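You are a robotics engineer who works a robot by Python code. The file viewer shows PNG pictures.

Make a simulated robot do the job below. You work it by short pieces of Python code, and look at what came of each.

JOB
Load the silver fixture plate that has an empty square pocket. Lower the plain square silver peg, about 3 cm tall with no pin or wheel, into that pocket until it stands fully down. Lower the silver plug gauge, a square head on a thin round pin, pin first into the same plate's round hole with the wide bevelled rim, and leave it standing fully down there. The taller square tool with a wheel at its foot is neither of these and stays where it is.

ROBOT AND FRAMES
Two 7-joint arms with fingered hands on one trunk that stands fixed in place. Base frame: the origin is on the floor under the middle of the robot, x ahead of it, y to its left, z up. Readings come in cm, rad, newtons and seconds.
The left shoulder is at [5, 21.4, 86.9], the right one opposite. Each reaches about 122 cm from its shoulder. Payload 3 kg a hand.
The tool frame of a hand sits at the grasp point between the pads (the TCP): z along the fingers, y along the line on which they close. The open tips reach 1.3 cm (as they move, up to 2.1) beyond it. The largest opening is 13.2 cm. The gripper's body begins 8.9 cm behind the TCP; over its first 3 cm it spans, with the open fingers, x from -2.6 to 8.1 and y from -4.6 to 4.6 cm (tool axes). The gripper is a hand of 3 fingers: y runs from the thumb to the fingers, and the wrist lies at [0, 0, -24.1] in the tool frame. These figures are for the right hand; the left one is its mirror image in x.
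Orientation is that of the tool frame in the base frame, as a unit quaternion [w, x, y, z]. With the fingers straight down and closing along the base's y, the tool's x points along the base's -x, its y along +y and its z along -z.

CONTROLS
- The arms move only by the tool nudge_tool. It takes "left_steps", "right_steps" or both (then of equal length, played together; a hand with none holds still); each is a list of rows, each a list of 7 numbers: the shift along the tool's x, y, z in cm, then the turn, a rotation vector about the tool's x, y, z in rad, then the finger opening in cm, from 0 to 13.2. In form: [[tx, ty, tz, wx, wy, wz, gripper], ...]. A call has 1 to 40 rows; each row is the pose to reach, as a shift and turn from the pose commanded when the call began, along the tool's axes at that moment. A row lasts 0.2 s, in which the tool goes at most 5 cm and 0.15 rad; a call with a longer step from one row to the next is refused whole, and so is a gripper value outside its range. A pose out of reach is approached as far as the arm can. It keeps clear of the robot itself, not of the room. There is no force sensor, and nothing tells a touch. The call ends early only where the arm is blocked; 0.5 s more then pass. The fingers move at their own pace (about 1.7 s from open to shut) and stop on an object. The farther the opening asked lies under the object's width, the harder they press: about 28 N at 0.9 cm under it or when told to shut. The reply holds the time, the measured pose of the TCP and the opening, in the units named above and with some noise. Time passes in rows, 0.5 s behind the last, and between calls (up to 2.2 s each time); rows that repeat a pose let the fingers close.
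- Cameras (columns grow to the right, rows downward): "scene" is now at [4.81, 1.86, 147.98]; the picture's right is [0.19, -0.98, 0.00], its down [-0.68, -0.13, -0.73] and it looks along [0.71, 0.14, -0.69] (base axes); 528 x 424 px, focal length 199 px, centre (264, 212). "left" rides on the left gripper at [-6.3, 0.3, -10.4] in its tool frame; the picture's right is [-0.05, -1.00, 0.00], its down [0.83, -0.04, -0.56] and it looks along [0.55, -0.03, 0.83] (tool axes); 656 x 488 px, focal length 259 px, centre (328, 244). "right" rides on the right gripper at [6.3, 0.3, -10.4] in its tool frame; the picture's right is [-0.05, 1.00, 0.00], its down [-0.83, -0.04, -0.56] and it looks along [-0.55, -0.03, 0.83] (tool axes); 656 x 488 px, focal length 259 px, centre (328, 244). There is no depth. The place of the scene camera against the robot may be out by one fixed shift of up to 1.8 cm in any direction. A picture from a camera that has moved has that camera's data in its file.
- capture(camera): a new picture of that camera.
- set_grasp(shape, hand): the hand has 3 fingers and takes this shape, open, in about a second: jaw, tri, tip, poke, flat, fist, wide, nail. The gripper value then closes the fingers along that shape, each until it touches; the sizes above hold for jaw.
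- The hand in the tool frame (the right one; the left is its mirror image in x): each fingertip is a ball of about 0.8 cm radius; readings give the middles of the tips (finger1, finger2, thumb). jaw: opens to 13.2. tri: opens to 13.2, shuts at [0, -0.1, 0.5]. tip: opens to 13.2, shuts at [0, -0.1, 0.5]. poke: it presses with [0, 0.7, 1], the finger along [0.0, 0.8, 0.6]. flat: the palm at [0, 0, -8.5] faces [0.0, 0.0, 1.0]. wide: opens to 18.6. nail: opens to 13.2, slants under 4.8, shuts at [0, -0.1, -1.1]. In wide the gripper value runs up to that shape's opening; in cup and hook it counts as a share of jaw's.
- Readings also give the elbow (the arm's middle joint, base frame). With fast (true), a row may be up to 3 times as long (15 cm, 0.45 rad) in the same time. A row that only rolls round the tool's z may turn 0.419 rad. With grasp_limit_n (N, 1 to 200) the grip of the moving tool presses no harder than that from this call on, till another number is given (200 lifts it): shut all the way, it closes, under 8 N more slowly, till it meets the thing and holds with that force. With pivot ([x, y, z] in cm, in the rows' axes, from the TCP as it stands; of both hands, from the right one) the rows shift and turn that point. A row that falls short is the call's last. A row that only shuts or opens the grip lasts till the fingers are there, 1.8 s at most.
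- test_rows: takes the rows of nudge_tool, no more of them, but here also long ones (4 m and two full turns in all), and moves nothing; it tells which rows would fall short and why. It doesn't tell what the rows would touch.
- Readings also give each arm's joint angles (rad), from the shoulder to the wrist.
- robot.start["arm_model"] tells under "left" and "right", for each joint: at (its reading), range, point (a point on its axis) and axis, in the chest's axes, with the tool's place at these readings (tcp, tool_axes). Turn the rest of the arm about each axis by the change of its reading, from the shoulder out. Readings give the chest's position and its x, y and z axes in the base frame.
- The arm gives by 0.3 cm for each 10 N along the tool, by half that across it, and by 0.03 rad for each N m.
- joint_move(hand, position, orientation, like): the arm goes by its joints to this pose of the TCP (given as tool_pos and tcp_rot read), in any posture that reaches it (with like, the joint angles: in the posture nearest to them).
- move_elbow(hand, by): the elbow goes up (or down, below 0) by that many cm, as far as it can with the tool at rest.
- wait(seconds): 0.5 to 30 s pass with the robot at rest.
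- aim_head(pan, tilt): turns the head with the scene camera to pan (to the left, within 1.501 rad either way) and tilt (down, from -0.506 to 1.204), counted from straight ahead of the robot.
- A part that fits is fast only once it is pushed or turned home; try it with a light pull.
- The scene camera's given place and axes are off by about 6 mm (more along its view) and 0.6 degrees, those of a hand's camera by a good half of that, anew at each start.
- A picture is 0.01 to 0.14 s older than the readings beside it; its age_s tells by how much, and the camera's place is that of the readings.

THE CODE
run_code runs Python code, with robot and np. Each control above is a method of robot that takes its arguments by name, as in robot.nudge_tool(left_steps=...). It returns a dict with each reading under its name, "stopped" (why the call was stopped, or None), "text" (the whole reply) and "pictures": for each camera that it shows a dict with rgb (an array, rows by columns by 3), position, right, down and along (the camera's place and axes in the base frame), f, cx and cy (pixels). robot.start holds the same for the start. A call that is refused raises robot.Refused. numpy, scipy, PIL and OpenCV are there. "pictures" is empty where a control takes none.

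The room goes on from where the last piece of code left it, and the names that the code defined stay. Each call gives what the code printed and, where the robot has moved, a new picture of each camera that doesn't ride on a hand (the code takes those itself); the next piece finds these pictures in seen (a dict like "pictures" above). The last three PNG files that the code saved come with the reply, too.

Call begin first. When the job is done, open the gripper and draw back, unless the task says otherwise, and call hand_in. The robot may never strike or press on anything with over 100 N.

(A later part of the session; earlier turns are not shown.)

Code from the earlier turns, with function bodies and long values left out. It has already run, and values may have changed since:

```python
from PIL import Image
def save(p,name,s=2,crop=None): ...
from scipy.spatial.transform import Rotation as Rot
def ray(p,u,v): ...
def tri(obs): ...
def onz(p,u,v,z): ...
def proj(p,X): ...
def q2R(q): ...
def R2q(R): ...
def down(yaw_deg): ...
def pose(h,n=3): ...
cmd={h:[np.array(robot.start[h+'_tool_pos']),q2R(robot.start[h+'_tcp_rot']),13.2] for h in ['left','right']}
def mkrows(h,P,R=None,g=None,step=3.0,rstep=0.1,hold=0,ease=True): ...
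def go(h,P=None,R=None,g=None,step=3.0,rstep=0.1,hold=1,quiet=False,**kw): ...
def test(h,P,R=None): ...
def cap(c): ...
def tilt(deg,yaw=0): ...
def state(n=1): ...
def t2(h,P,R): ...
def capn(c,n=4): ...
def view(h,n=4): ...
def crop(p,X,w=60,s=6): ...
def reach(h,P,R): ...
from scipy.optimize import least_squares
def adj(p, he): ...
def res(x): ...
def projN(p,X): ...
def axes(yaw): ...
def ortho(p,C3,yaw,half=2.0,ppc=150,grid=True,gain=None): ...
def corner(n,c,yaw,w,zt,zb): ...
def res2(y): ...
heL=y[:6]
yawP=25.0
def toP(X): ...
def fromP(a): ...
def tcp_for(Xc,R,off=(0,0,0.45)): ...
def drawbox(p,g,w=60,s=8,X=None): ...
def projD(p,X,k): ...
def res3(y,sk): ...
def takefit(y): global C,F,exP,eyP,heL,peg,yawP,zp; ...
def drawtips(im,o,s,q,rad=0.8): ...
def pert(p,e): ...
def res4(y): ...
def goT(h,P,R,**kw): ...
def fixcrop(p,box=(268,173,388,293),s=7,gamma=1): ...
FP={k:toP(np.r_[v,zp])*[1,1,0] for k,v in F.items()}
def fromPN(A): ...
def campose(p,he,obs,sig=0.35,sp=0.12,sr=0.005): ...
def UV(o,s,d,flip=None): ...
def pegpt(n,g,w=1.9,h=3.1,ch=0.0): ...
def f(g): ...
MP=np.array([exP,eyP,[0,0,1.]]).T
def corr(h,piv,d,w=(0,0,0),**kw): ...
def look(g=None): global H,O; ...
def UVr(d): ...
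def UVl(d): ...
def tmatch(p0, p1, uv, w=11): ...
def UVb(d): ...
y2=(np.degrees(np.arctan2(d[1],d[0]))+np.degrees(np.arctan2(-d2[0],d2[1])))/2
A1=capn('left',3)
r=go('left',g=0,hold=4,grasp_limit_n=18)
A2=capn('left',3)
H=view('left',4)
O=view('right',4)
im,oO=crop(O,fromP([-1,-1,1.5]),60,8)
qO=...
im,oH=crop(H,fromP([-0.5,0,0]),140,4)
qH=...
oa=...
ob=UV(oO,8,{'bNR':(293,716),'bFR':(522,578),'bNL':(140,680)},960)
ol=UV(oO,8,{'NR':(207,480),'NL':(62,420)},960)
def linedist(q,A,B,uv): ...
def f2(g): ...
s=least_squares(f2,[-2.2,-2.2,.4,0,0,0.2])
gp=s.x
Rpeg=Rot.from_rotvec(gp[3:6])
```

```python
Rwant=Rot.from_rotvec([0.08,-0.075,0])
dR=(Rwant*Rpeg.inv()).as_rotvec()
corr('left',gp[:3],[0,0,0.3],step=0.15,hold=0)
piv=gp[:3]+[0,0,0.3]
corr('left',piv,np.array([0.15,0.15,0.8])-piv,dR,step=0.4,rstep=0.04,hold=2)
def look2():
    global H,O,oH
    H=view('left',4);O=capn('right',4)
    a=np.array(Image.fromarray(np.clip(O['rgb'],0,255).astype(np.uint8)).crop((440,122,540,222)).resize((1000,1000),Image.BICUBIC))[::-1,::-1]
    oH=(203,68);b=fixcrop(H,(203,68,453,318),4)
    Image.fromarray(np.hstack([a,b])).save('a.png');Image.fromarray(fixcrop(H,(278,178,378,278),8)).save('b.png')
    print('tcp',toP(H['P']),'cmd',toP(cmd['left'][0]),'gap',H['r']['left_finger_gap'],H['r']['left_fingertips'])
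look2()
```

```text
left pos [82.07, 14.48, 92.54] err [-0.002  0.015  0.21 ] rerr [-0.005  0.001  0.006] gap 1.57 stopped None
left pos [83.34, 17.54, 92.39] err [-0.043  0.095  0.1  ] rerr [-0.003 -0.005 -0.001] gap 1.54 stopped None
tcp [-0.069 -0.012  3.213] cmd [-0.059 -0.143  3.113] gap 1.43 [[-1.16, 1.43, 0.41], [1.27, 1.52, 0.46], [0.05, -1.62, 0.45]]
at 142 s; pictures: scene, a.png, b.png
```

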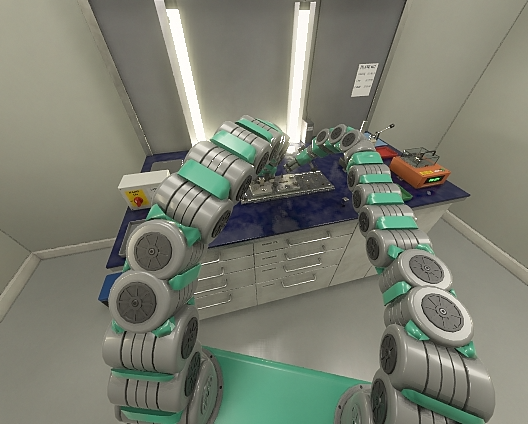

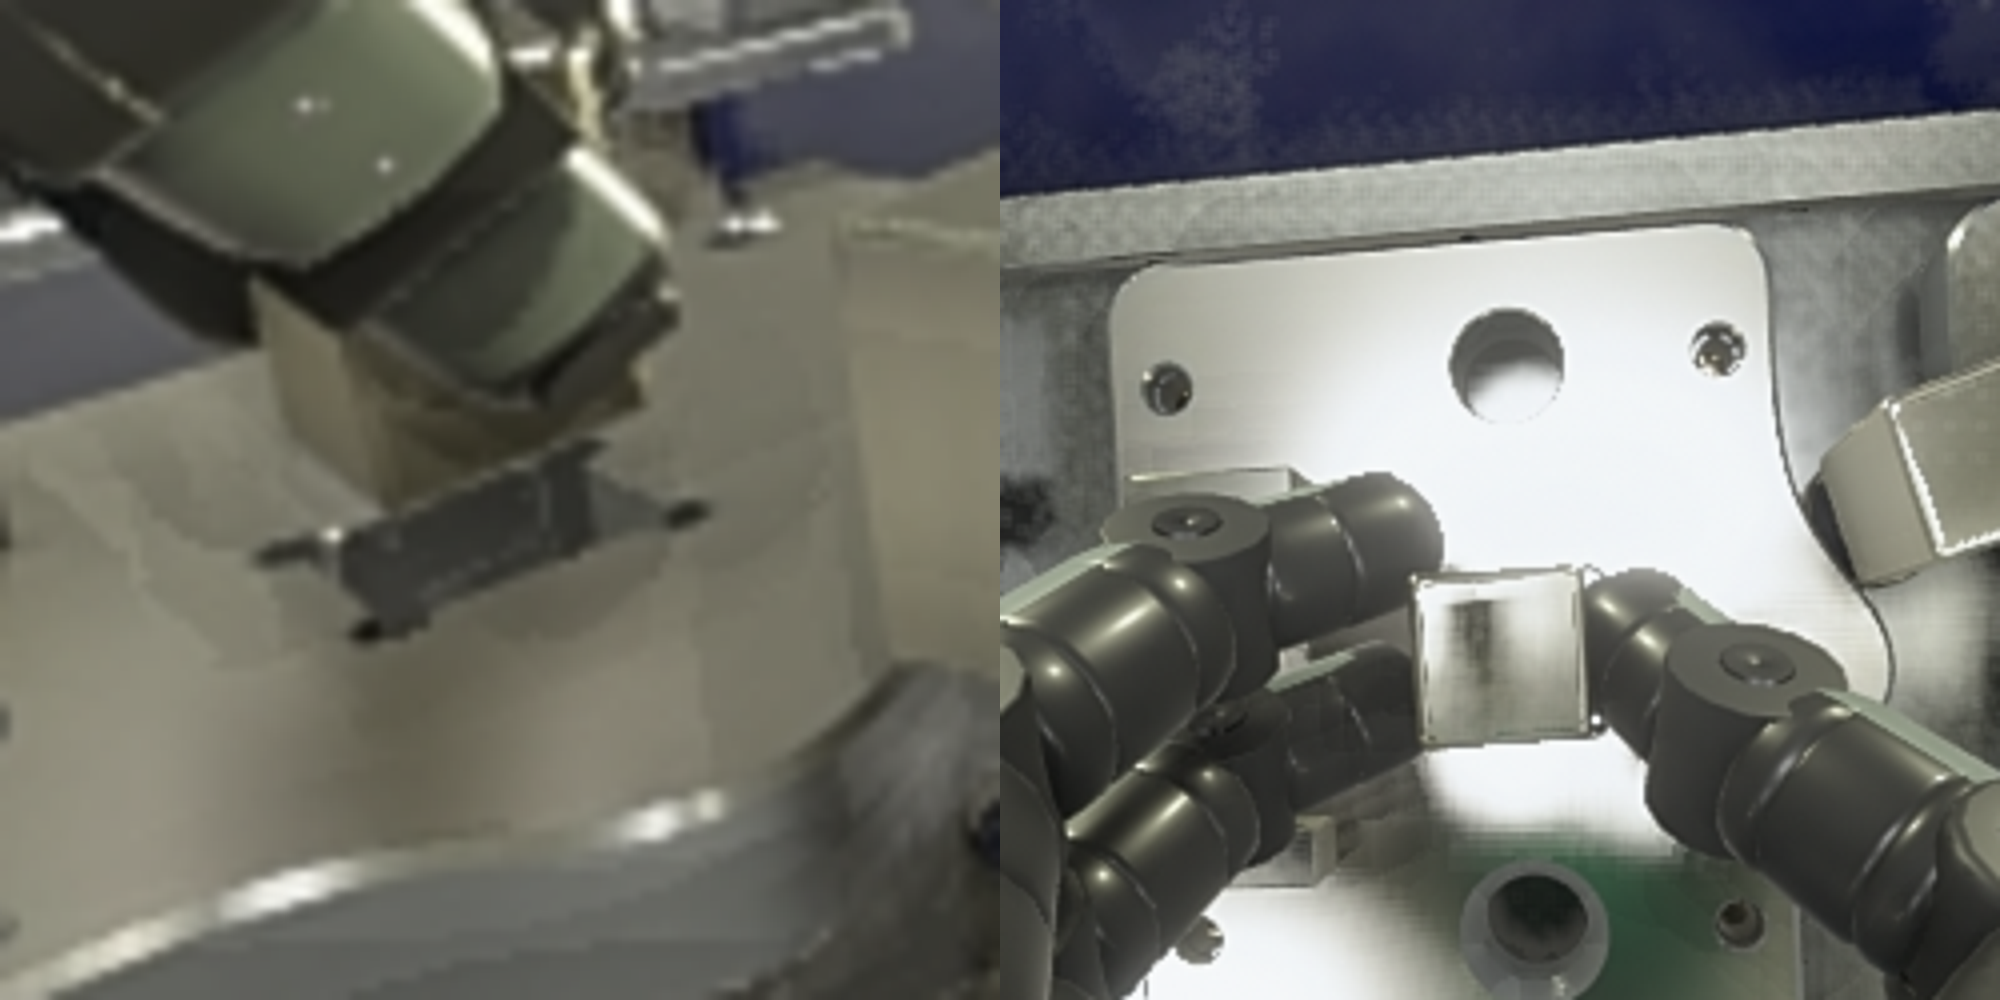

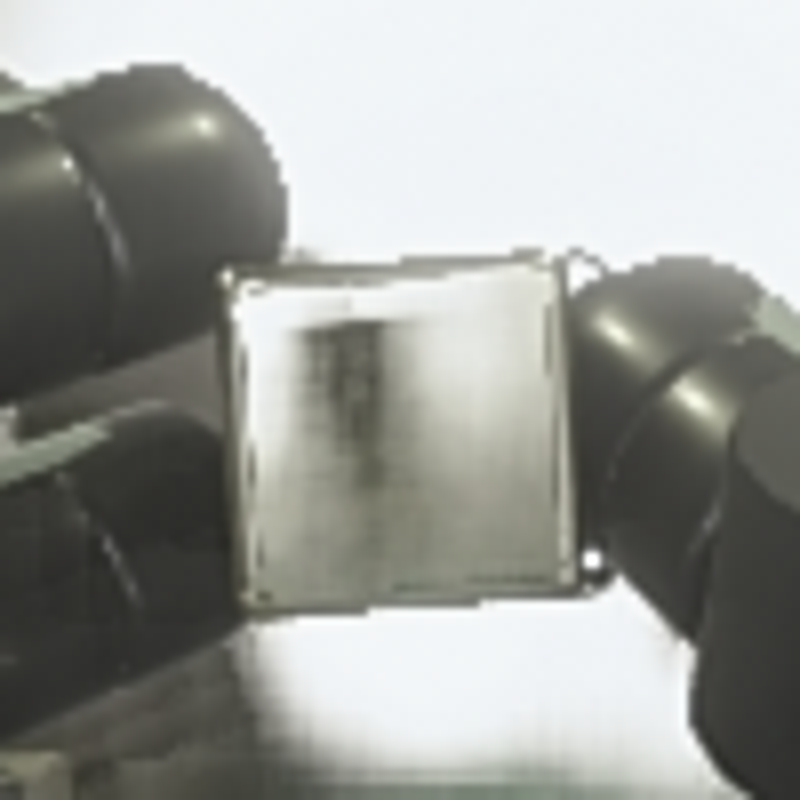

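```python
UR=lambda d:UV((440,122),10,d,1000)
allO=UV((421,98),6,{'bNR':(200,786),'bFL':(688,352),'bNL':(38,553),'h1':(115,690)},960)
allO.update(UR({'NL':(290,551),'NR':(385,627),'FR':(685,512),'FL':(572,452)}))
O['P']=O['position']+12*O['along']
qO=campose(O,np.zeros(6),allO,sp=0.3,sr=0.008,sig=0.4)
qH=campose(H,heL,UV(oH,4,{n:(u-1000,v) for n,(u,v) in {'bFL':(1167,389),'h2':(1506,366),'bFR':(1718,349),'h1':(1535,935),'bNR':(1738,923),'bNL':(1199,941)}.items()}),sp=0.1,sr=0.004)
oa=UV((278,178),8,{'tFL':(218,264),'tFR':(567,249),'tNR':(584,596),'tNL':(238,617)})
ob=UR({'bNR':(385,510),'bFR':(643,402),'bNL':(292,432)});ol=UR({'NR':(345,340),'NL':(252,285)})
s=least_squares(f2,[0,0,.8,0,0,0]);gp=s.x;print(gp,np.degrees(gp[3:6]),s.fun,np.sqrt(np.diag(np.linalg.inv(s.jac.T@s.jac))))
print('top',toP((pegpt('tFL',gp,1.91,3.05)+pegpt('tNR',gp,1.91,3.05))/2))
```

```text
cam [-0.003 -0.002  0.002  0.243 -0.038 -0.512] res [ 0.382 -0.475 -0.562 -0.26   0.8   -0.253 -1.331  0.57   0.228  0.22
 -0.182  0.091  0.528 -0.245  0.112  0.282]
cam [-0.003  0.002 -0.001  0.019 -0.077 -0.004] res [ 0.031  0.067  0.035 -0.02  -0.394  0.182 -0.161 -0.65   0.746  0.648
 -0.205 -0.24 ]
[ 0.121  0.263  0.84   0.085 -0.062  0.001] [ 4.845 -3.576  0.07 ] [-0.434  0.622  0.493 -0.42   0.029  0.274 -0.153 -0.501  0.182 -0.299
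 -1.149 -0.248  0.527  0.412 -0.347  0.008  0.423 -0.312] [0.037 0.103 0.036 0.034 0.013 0.006]
top [-0.069  0.005  3.874]
at 142 s; pictures: none, as the robot has not moved
```

```python
corr('left',gp[:3],[0.06,-0.08,-0.84],step=0.12,hold=2)
look2();a1=np.array(Image.open('a.png'))[:, :1000];b1=np.array(Image.open('b.png'))
corr('left',gp[:3],[-0.3,-0.33,-0.1],step=0.05,hold=2)
look2();a2=np.array(Image.open('a.png'))[:, :1000];b2=np.array(Image.open('b.png'))
Image.fromarray(np.hstack([a1,a2])).save('a.png');Image.fromarray(np.hstack([b1,b2])).save('b.png')
```

```text
left pos [83.37, 17.43, 91.57] err [-0.101  0.033  0.12 ] rerr [-0.003 -0.001  0.001] gap 1.57 stopped None
tcp [-0.077 -0.151  2.393] cmd [ 0.001 -0.223  2.273] gap 1.57 [[-1.16, 1.43, 0.41], [1.27, 1.52, 0.46], [0.0, -1.5, 0.42]]
left pos [83.21, 17.1, 91.33] err [-0.123  0.128 -0.02 ] rerr [-0.    -0.001 -0.   ] gap 1.44 stopped None
tcp [-0.381 -0.409  2.143] cmd [-0.299 -0.553  2.173] gap 1.4 [[-1.14, 1.21, 0.43], [1.21, 1.53, 0.51], [0.04, -1.31, 0.33]]
at 148 s; pictures: scene, a.png, b.png
```

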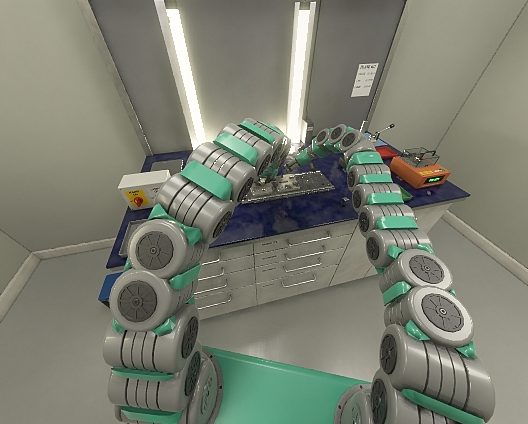

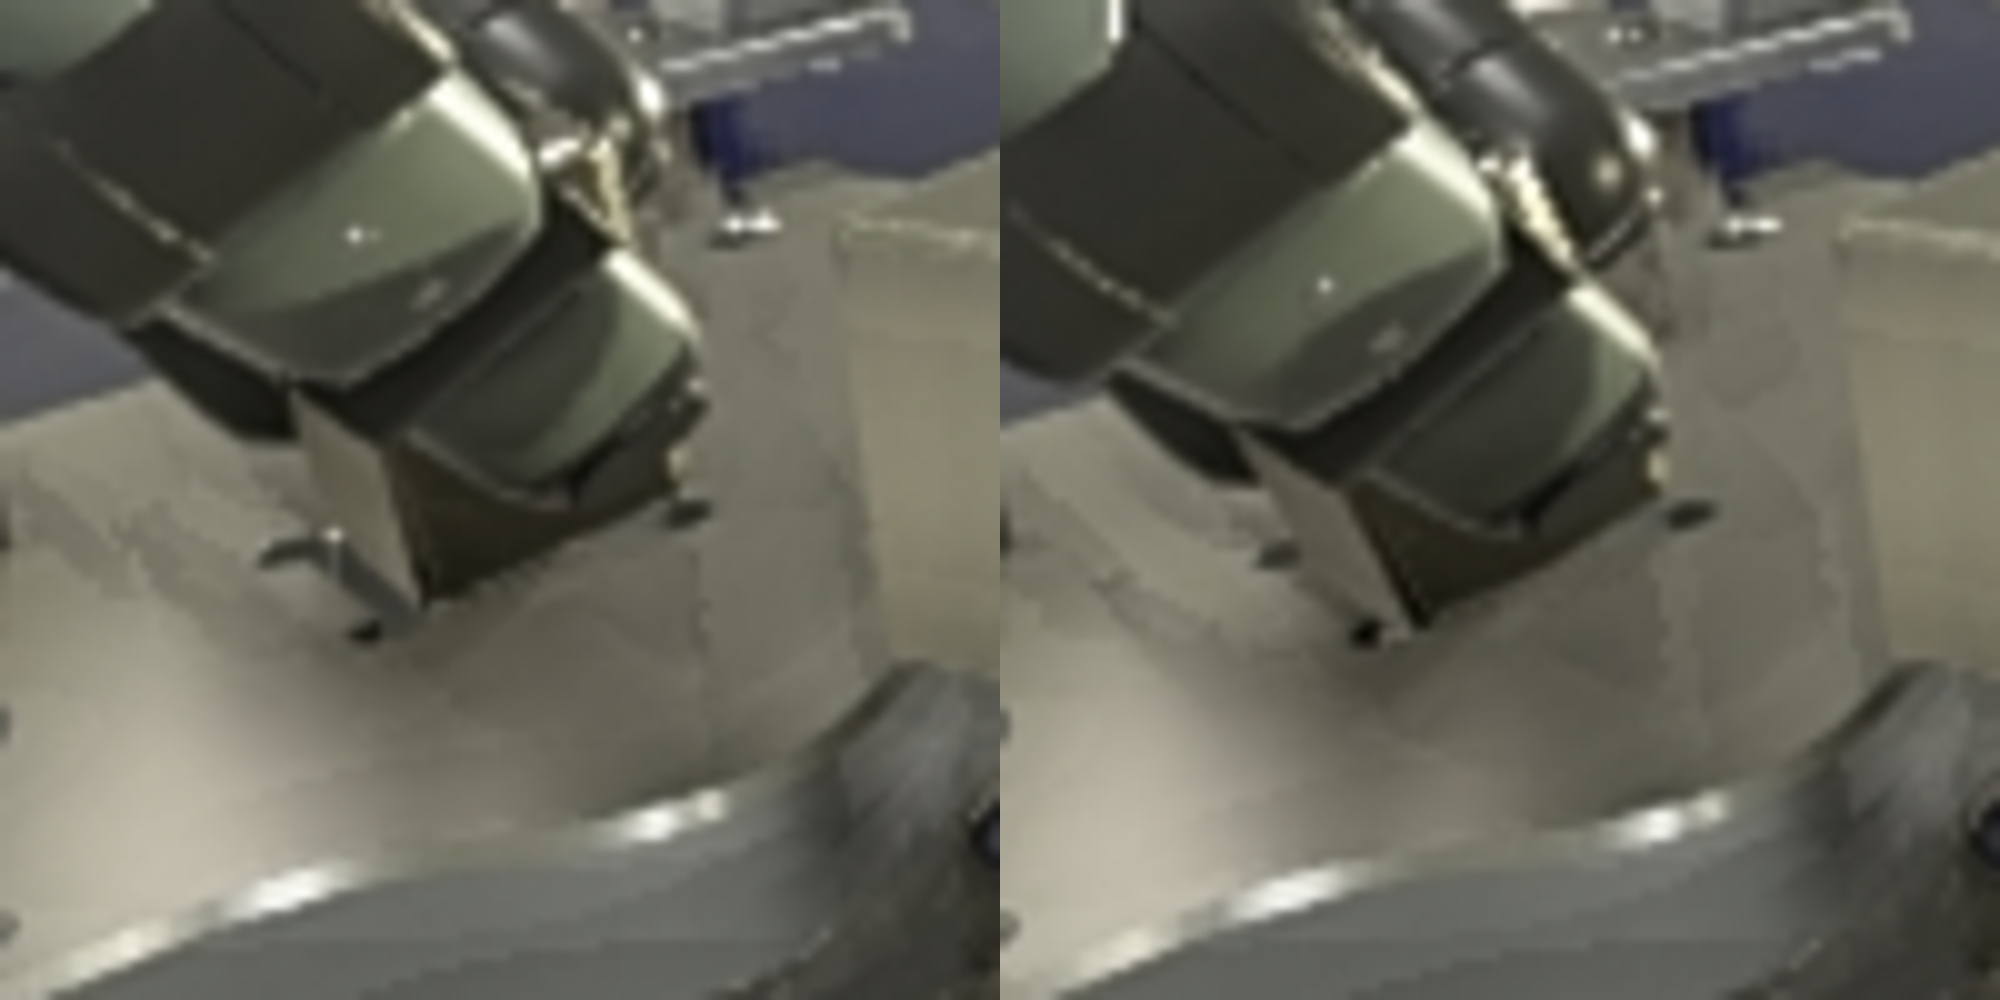

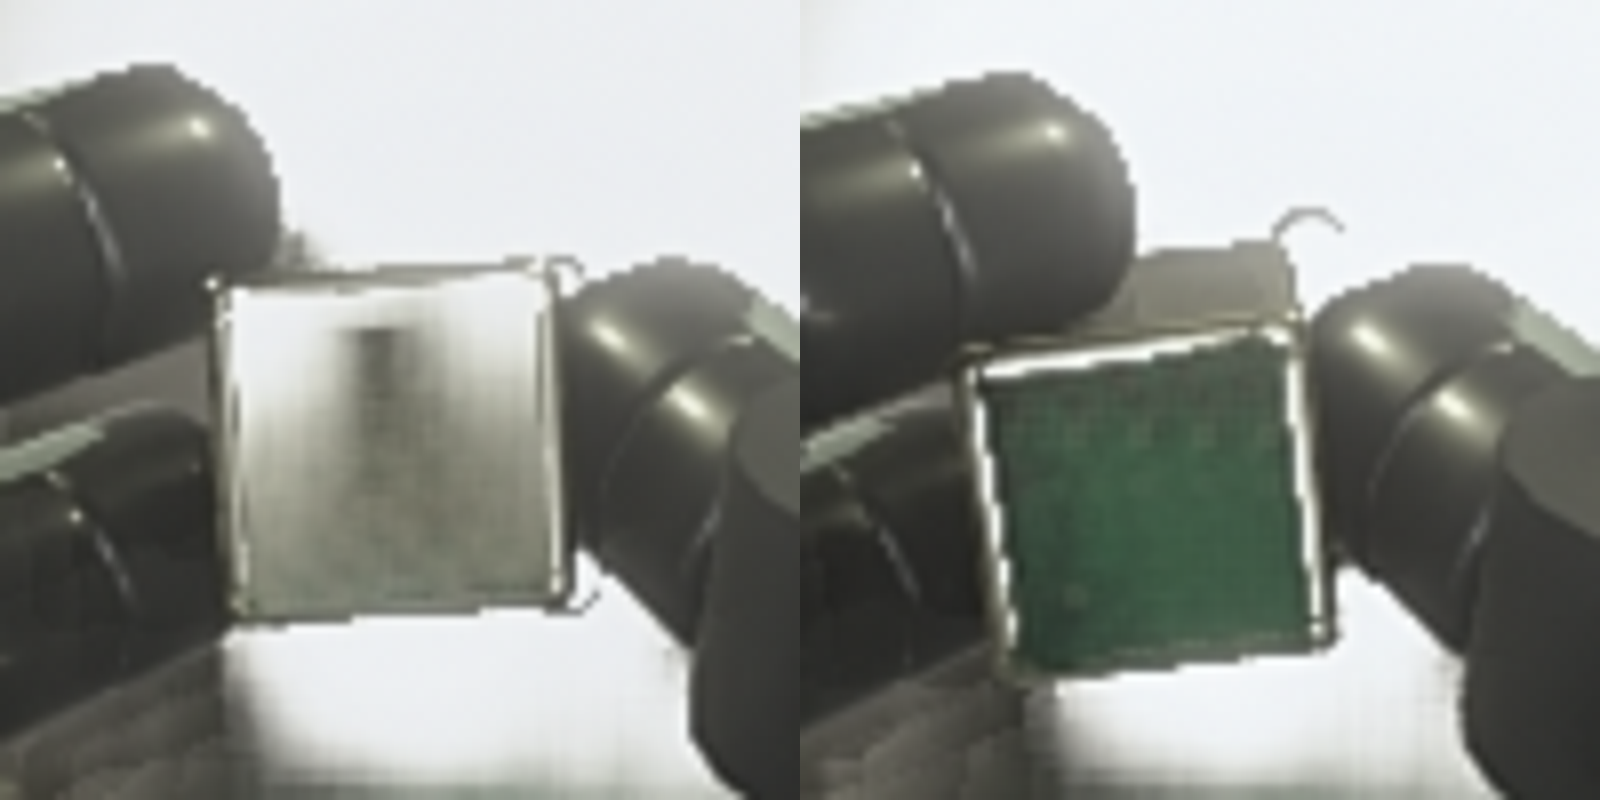

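```python
Image.fromarray(fixcrop(H,(203,68,453,328),5)).save('a.png')
a=np.clip(O['rgb'],0,255);a=255*(a/255)**0.6
Image.fromarray(np.array(Image.fromarray(a.astype(np.uint8)).crop((460,142,520,202)).resize((1200,1200),Image.BICUBIC))[::-1,::-1]).save('b.png')
```

```text
at 148 s; pictures: a.png, b.png
```

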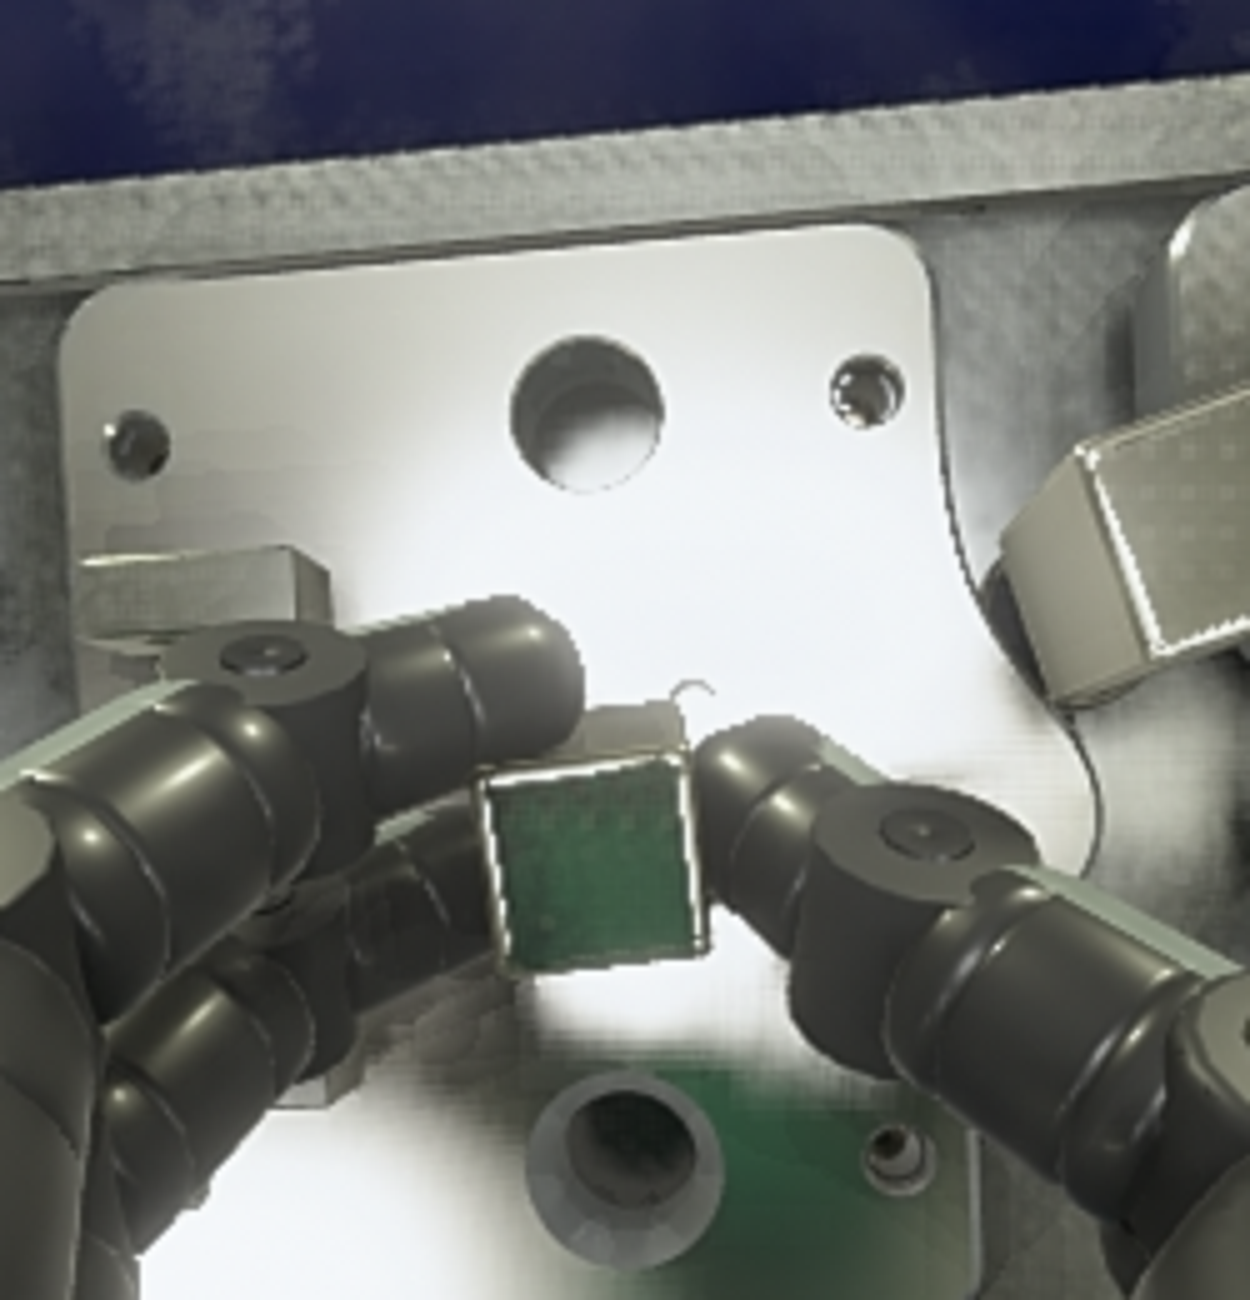

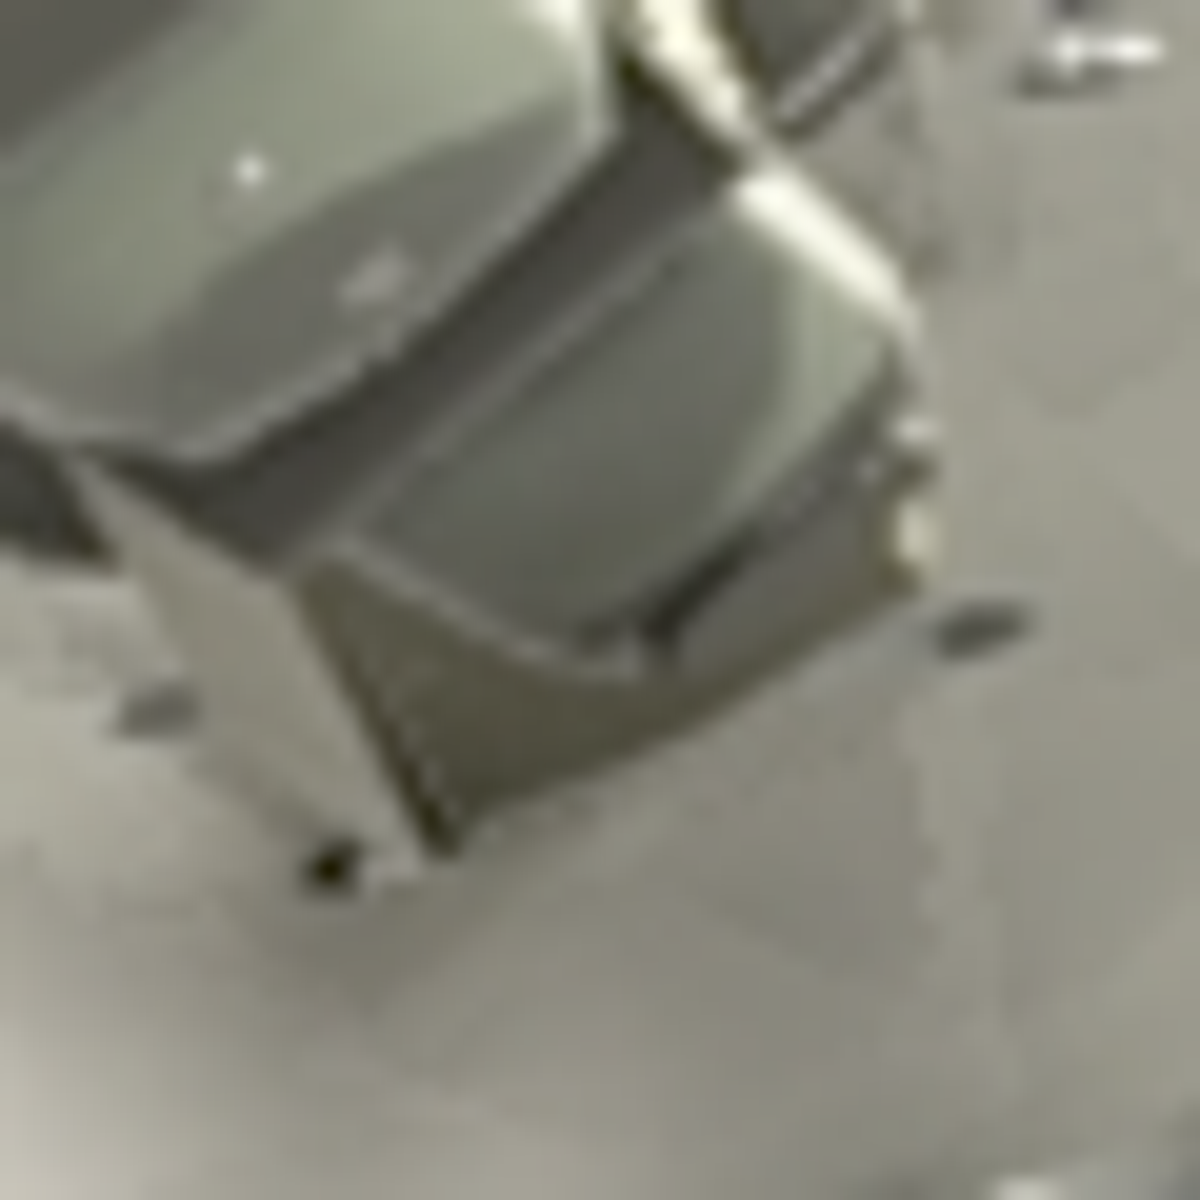

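```python
qH=campose(H,heL,UV((203,68),5,{'bFL':(136,445),'h2':(587,413),'bFR':(867,391),'h1':(624,1171),'bNR':(899,1158),'FR':(694,702)}),sp=0.1,sr=0.004)
oa=UV((278,178),8,{'tFL':(152,347),'tFR':(503,315),'tNR':(539,648),'tNL':(198,690),'bFR':(484,238)})
U20=lambda d:UV((460,142),20,d,1200)
ob=U20({'bFR':(935,590)});ol=U20({'NR':(295,590),'NL':(65,470)});ol2=U20({'NR':(425,845),'NL':(195,700)})
def f3(g): return np.r_[f2(g),[linedist(qO,pegpt('b'+n,g,1.91,3.05,.02),pegpt('t'+n,g,1.91,3.05,.02),uv)/0.8 for n,uv in ol2.items()]]
s=least_squares(f3,[0,0,0,0,-.2,0]);gp=s.x;print(gp,np.degrees(gp[3:6]),s.fun,np.sqrt(np.diag(np.linalg.inv(s.jac.T@s.jac))))
for n in ['bFL','bFR','bNR','bNL','tFL','tFR','tNR','tNL']: print(n,toP(pegpt(n,gp,1.91,3.05)))
for t in H['r']['left_fingertips']: print('tip',toP(H['P']+H['R'].apply(t)))
```

```text
cam [-0.002 -0.001  0.001  0.152  0.015  0.016] res [ 0.112  0.032 -0.101 -0.015 -0.079 -0.086  0.057 -0.403  0.123  0.446
 -0.079 -0.077]
[ 0.053  0.067 -0.048  0.054 -0.242  0.054] [  3.114 -13.863   3.072] [-0.592  1.316  0.56  -0.947 -0.168  0.595  0.28  -1.356  0.02   0.007
  0.051  0.418 -0.888  0.281  0.272 -1.21  -0.537  0.081] [0.019 0.023 0.045 0.008 0.007 0.006]
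bFL [0.922 1.063 0.227]
bFR [ 1.036 -0.841  0.137]
bNR [-0.816 -0.93  -0.323]
bNL [-0.93   0.975 -0.233]
tFL [0.196 0.88  3.184]
tFR [ 0.31  -1.025  3.094]
tNR [-1.542 -1.113  2.634]
tNL [-1.655  0.791  2.724]
tip [0.917 0.654 2.512]
tip [-0.982  1.291  1.241]
tip [-0.357 -1.686  1.702]
at 148 s; pictures: none, as the robot has not moved
```

```python
def chain(h,moves,hold=1,**kw):
    # moves: list of (pivot, d, w, n) in plate frame, one call
    P0,R0,g=cmd[h];P,R=P0.copy(),R0;rows=[]
    for piv,d,w,n in moves:
        pv=fromP(piv)
        for k in range(1,n+1):
            Q=Rot.from_rotvec(MP@np.array(w,float)*k/n);Pk=pv+Q.apply(P-pv)+MP@np.array(d,float)*k/n;Rk=Q*R
            rows.append([*map(float,R0.inv().apply(Pk-P0)),*map(float,(R0.inv()*Rk).as_rotvec()),float(g)])
        P,R=Pk,Rk
    rows+=[rows[-1]]*hold
    r=robot.nudge_tool(**{h+'_steps':rows},**kw);cmd[h]=[P,R,g]
    print(toP(r[h+'_tool_pos']),toP(P),r['stopped'],r[h+'_fingertips']);return r
Rpeg=Rot.from_rotvec(gp[3:6]);R1_=Rot.from_rotvec([0,0,-0.058]);rest=(R1_*Rpeg).inv().as_rotvec();print(rest)
chain('left',[([-0.2,0.05,0],[0,0,0.03],[0,0,-0.058],3),([-0.95,0,0],[0.04,0.05,0],rest*[0.8,0.95,1],8)],hold=1)
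H=view('left',3);O=capn('right',3)
def show():
    a=np.clip(O['rgb'],0,255);a=255*(a/255)**0.7
    a=np.array(Image.fromarray(a.astype(np.uint8)).crop((440,122,540,222)).resize((1000,1000),Image.BICUBIC))[::-1,::-1]
    Image.fromarray(np.hstack([a,fixcrop(H,(203,68,453,318),4)])).save('a.png');Image.fromarray(fixcrop(H,(278,178,378,278),8)).save('b.png')
show()
```

```text
[-0.047  0.243  0.004]
[ 0.097 -0.372  2.183] [ 0.199 -0.412  2.022] None [[-1.18, 0.92, 0.36], [1.21, 1.53, 0.51], [0.04, -1.31, 0.33]]
at 151 s; pictures: scene, a.png, b.png
```

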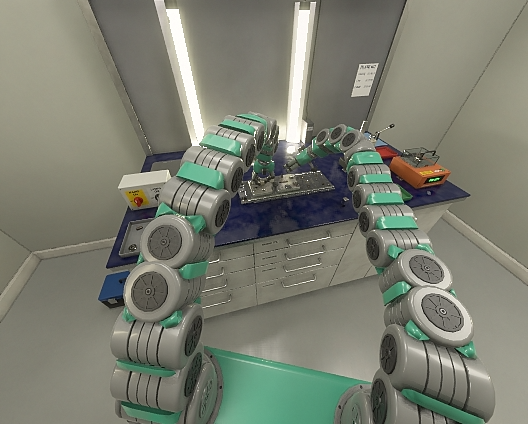

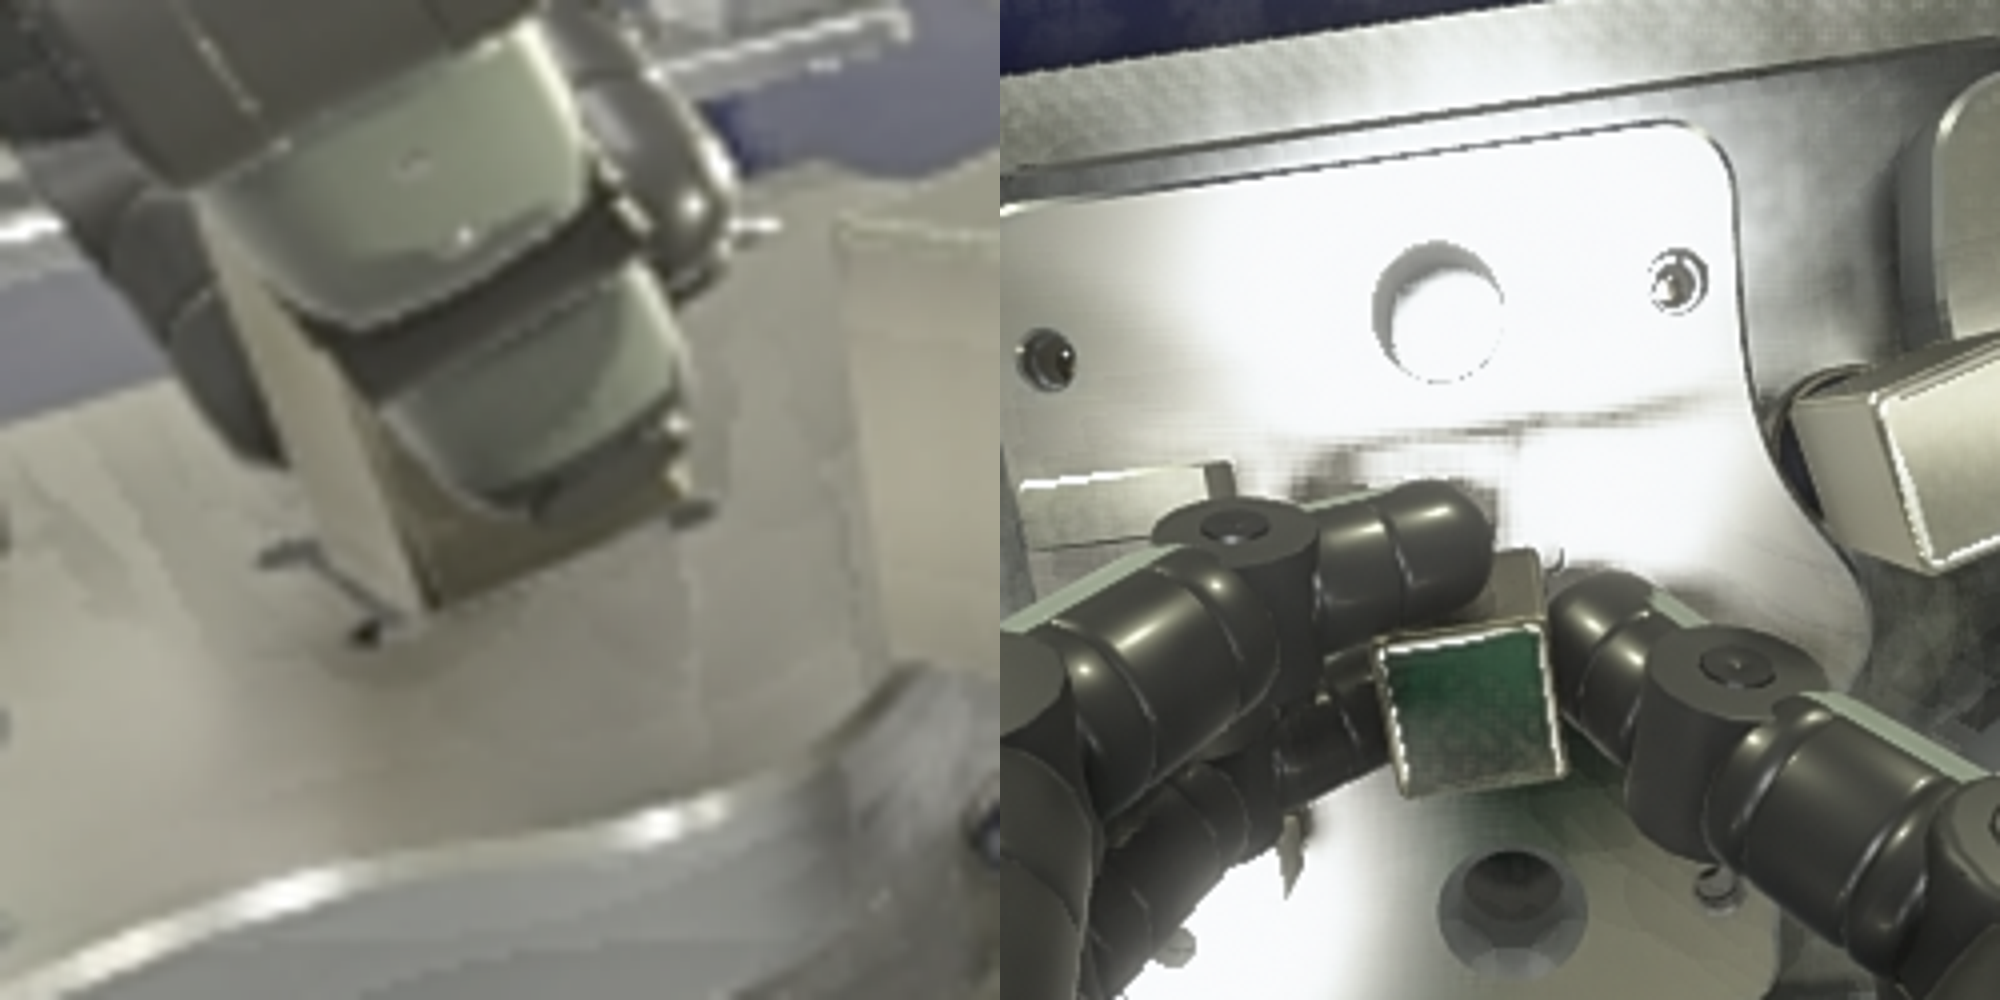

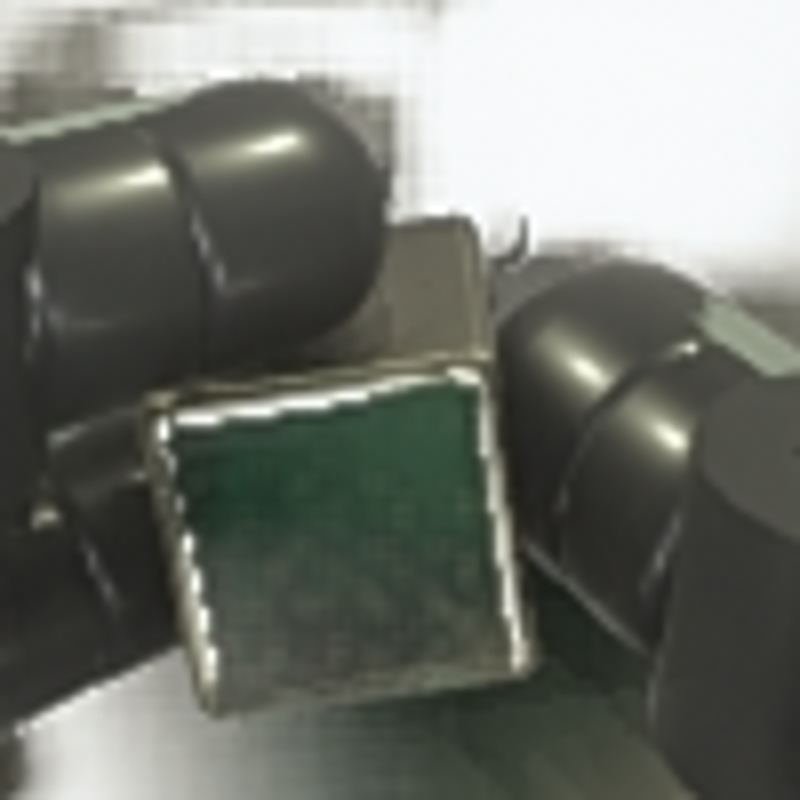

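```python
UL=lambda d:UV((203,68),4,{n:(u-1000,v) for n,(u,v) in d.items()})
qH=campose(H,heL,UL({'bFL':(1047,359),'h2':(1438,312),'bFR':(1678,283),'h1':(1513,913),'bNR':(1718,887)}),sp=0.1,sr=0.004)
oa=UV((278,178),8,{'tFL':(138,395),'tFR':(492,352),'tNR':(540,675),'tNL':(200,720),'bFR':(476,212)})
ob=UR({'bFR':(690,505)});ol=UR({'NR':(365,460),'NL':(205,205)});ol2=UR({'NR':(432,605),'NL':(320,540)})
def rep():
    global gp
    s=least_squares(f3,[0,0,0,0,-.2,0]);gp=s.x;print(gp,np.degrees(gp[3:6]),s.fun)
    for n in ['bFL','bFR','bNR','bNL','tFL','tFR','tNR','tNL']: print(n,toP(pegpt(n,gp,1.91,3.05)))
    for t in H['r']['left_fingertips']: print('tip',toP(H['P']+H['R'].apply(t)))
rep()
```

```text
cam [-0.003 -0.     0.     0.058  0.017 -0.057] res [ 0.152  0.155  0.139  0.096 -0.236 -0.376 -0.15  -0.551  0.093  0.645]
[ 0.168 -0.008 -0.03  -0.009 -0.133  0.027] [-0.505 -7.621  1.544] [-0.13   1.103  0.695 -0.63  -0.967 -0.444  0.447 -1.194  0.224  0.556
  0.442  1.632  0.418 -1.284 -0.044 -0.665 -1.072  0.32 ]
bFL [1.089 0.973 0.086]
bFR [ 1.139 -0.937  0.107]
bNR [-0.754 -0.989 -0.147]
bNL [-0.804  0.92  -0.167]
tFL [0.684 0.994 3.109]
tFR [ 0.734 -0.915  3.129]
tNR [-1.158 -0.968  2.876]
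tNL [-1.209  0.942  2.856]
tip [1.461 0.335 2.266]
tip [-0.61   1.323  1.35 ]
tip [-0.042 -1.665  1.816]
at 151 s; pictures: none, as the robot has not moved
```

```python
chain('left',[([0,0,0],[-0.03,0,0.17],[0,0,-0.015],2),([0,0,0],[-0.24,0,0],[0,0,0],4)],hold=1)
H=view('left',3);O=capn('right',3);show()
```

```text
[-0.183 -0.311  2.343] [-0.077 -0.415  2.192] None [[-1.2, 0.97, 0.38], [1.21, 1.53, 0.51], [0.04, -1.31, 0.33]]
at 153 s; pictures: scene, a.png, b.png
```

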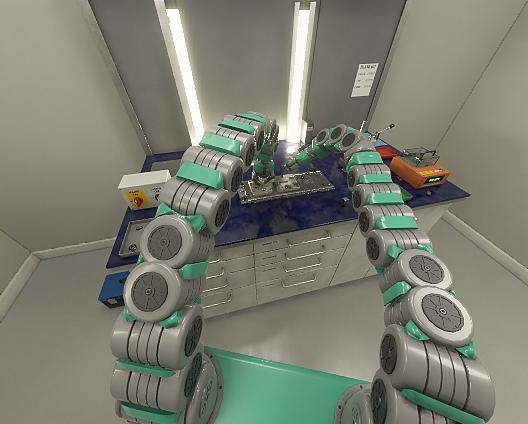

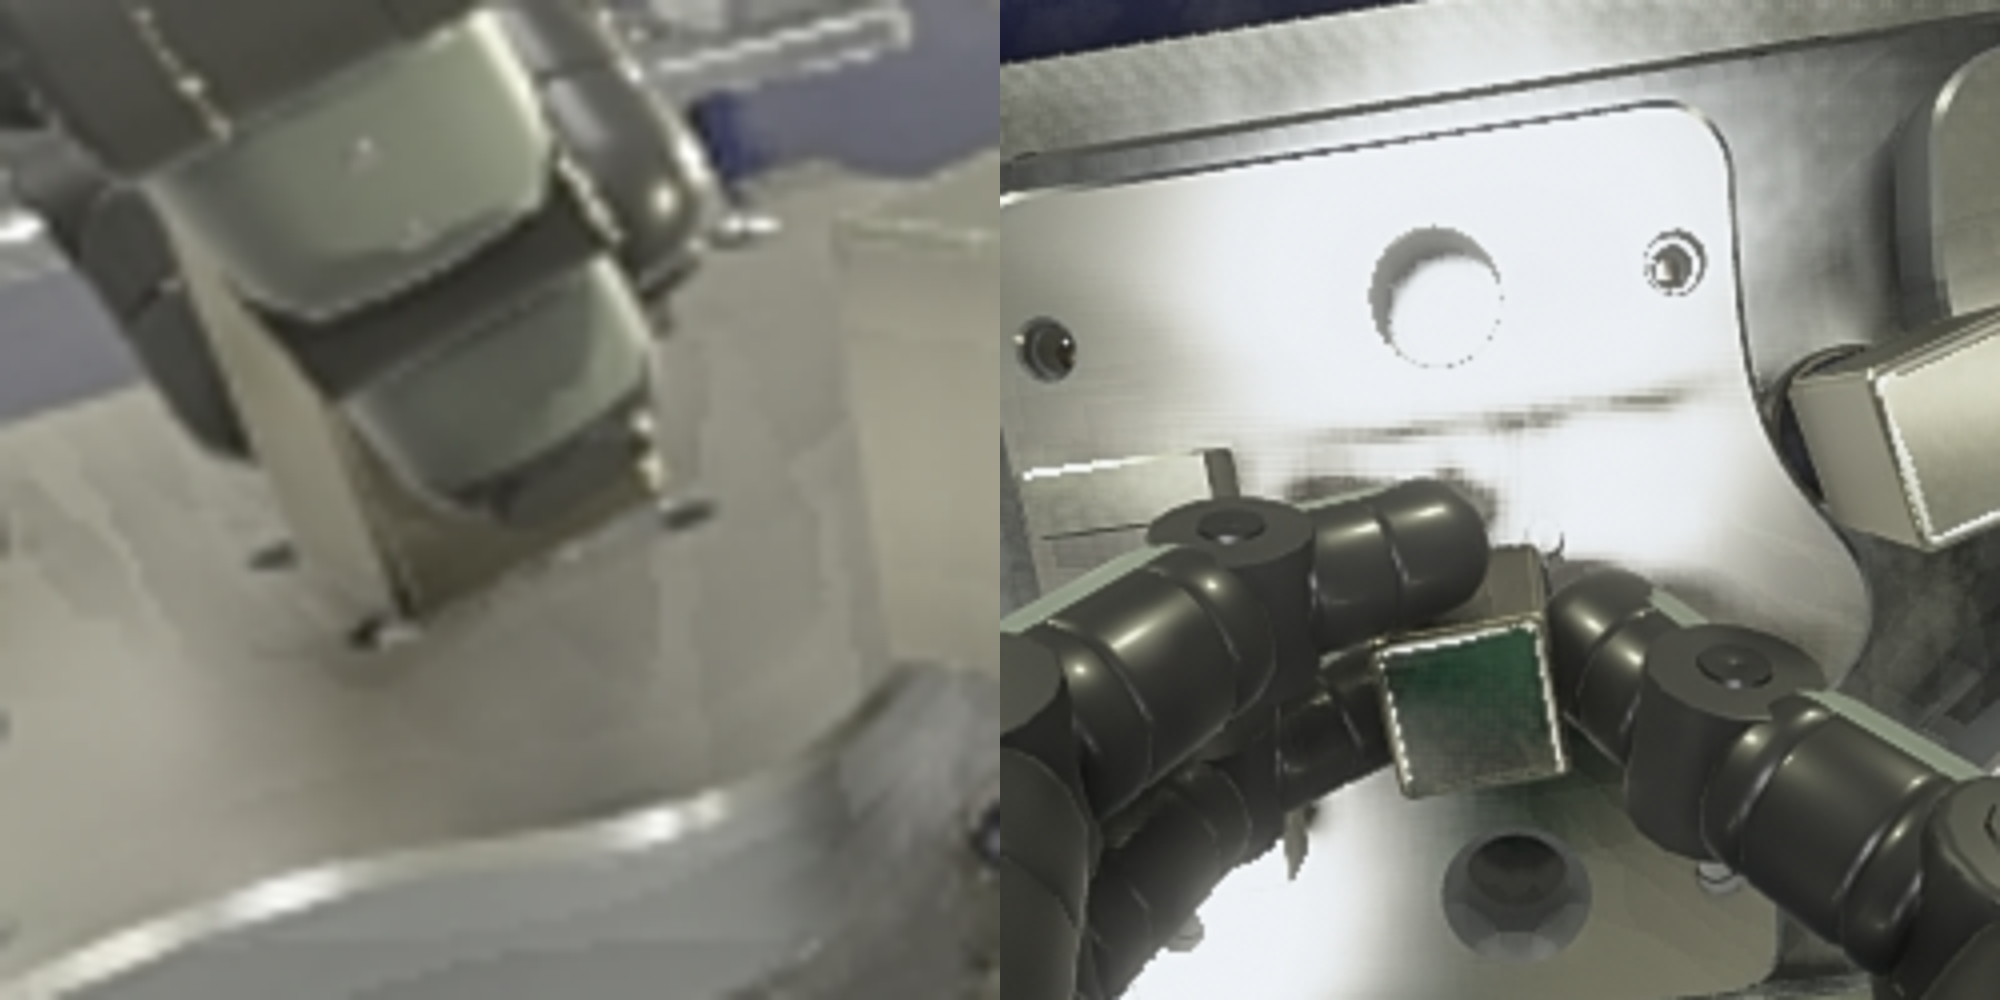

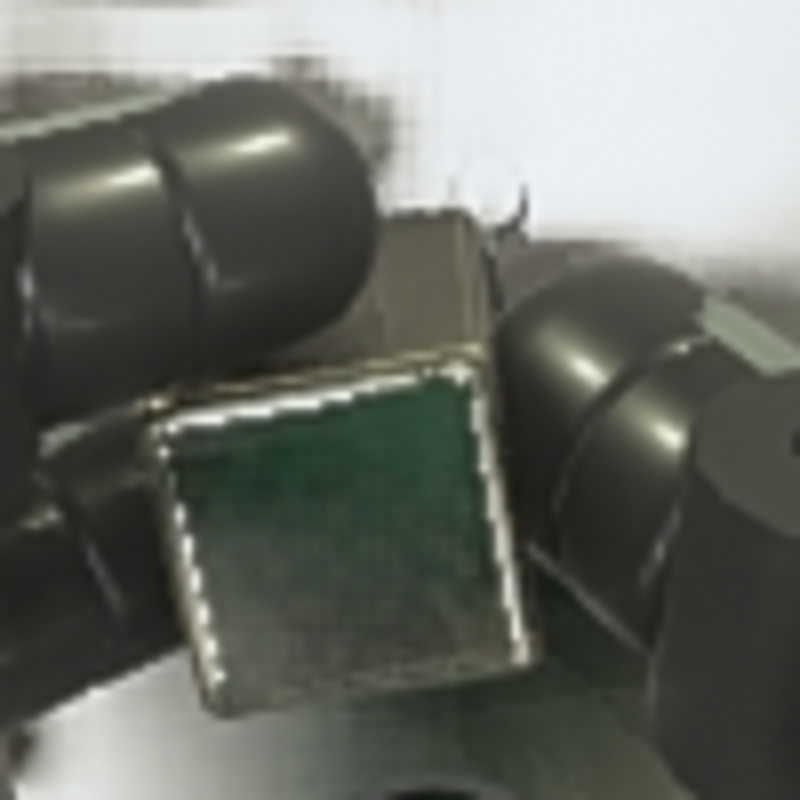

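```python
qH=campose(H,heL,UL({'bFL':(1046,348),'h2':(1435,297),'bFR':(1674,263),'h1':(1517,897),'bNR':(1719,869)}),sp=0.1,sr=0.004)
oa=UV((278,178),8,{'tFL':(138,398),'tFR':(488,343),'tNR':(542,668),'tNL':(204,722),'bFR':(474,205)})
ob=UR({'bFR':(662,500)});ol=UR({'NR':(335,445),'NL':(170,210)});ol2=UR({'NR':(407,610),'NL':(293,540)})
rep()
```

```text
cam [-0.002 -0.001 -0.001  0.135 -0.083 -0.102] res [-0.002  0.165  0.125 -0.045 -0.062  0.007 -0.344 -0.738  0.358  0.497]
[-0.005  0.009  0.06  -0.01  -0.126  0.04 ] [-0.599 -7.217  2.286] [-0.949  0.822  0.628  0.379 -0.344 -0.382  0.88  -1.8   -0.037  0.807
 -0.022  1.36   0.34  -0.149 -0.052 -0.63  -0.993  0.046]
bFL [0.904 1.002 0.167]
bFR [ 0.979 -0.906  0.192]
bNR [-0.914 -0.983 -0.048]
bNL [-0.989  0.925 -0.072]
tFL [0.521 1.026 3.193]
tFR [ 0.595 -0.882  3.217]
tNR [-1.298 -0.959  2.978]
tNL [-1.373  0.949  2.953]
tip [1.207 0.364 2.533]
tip [-0.89   1.389  1.51 ]
tip [-0.354 -1.607  1.964]
at 153 s; pictures: none, as the robot has not moved
```

```python
chain('left',[([0,0,0],[0,0,-0.04],[0,0,-0.04],3),([0,0,0],[-0.04,0,-0.42],[0,0.03,0],7)],hold=1)
H=view('left',3);O=capn('right',3);show()
```

```text
[-0.017 -0.309  1.923] [-0.069 -0.411  1.733] None [[-1.18, 0.9, 0.34], [1.21, 1.53, 0.51], [0.04, -1.31, 0.33]]
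at 156 s; pictures: scene, a.png, b.png
```

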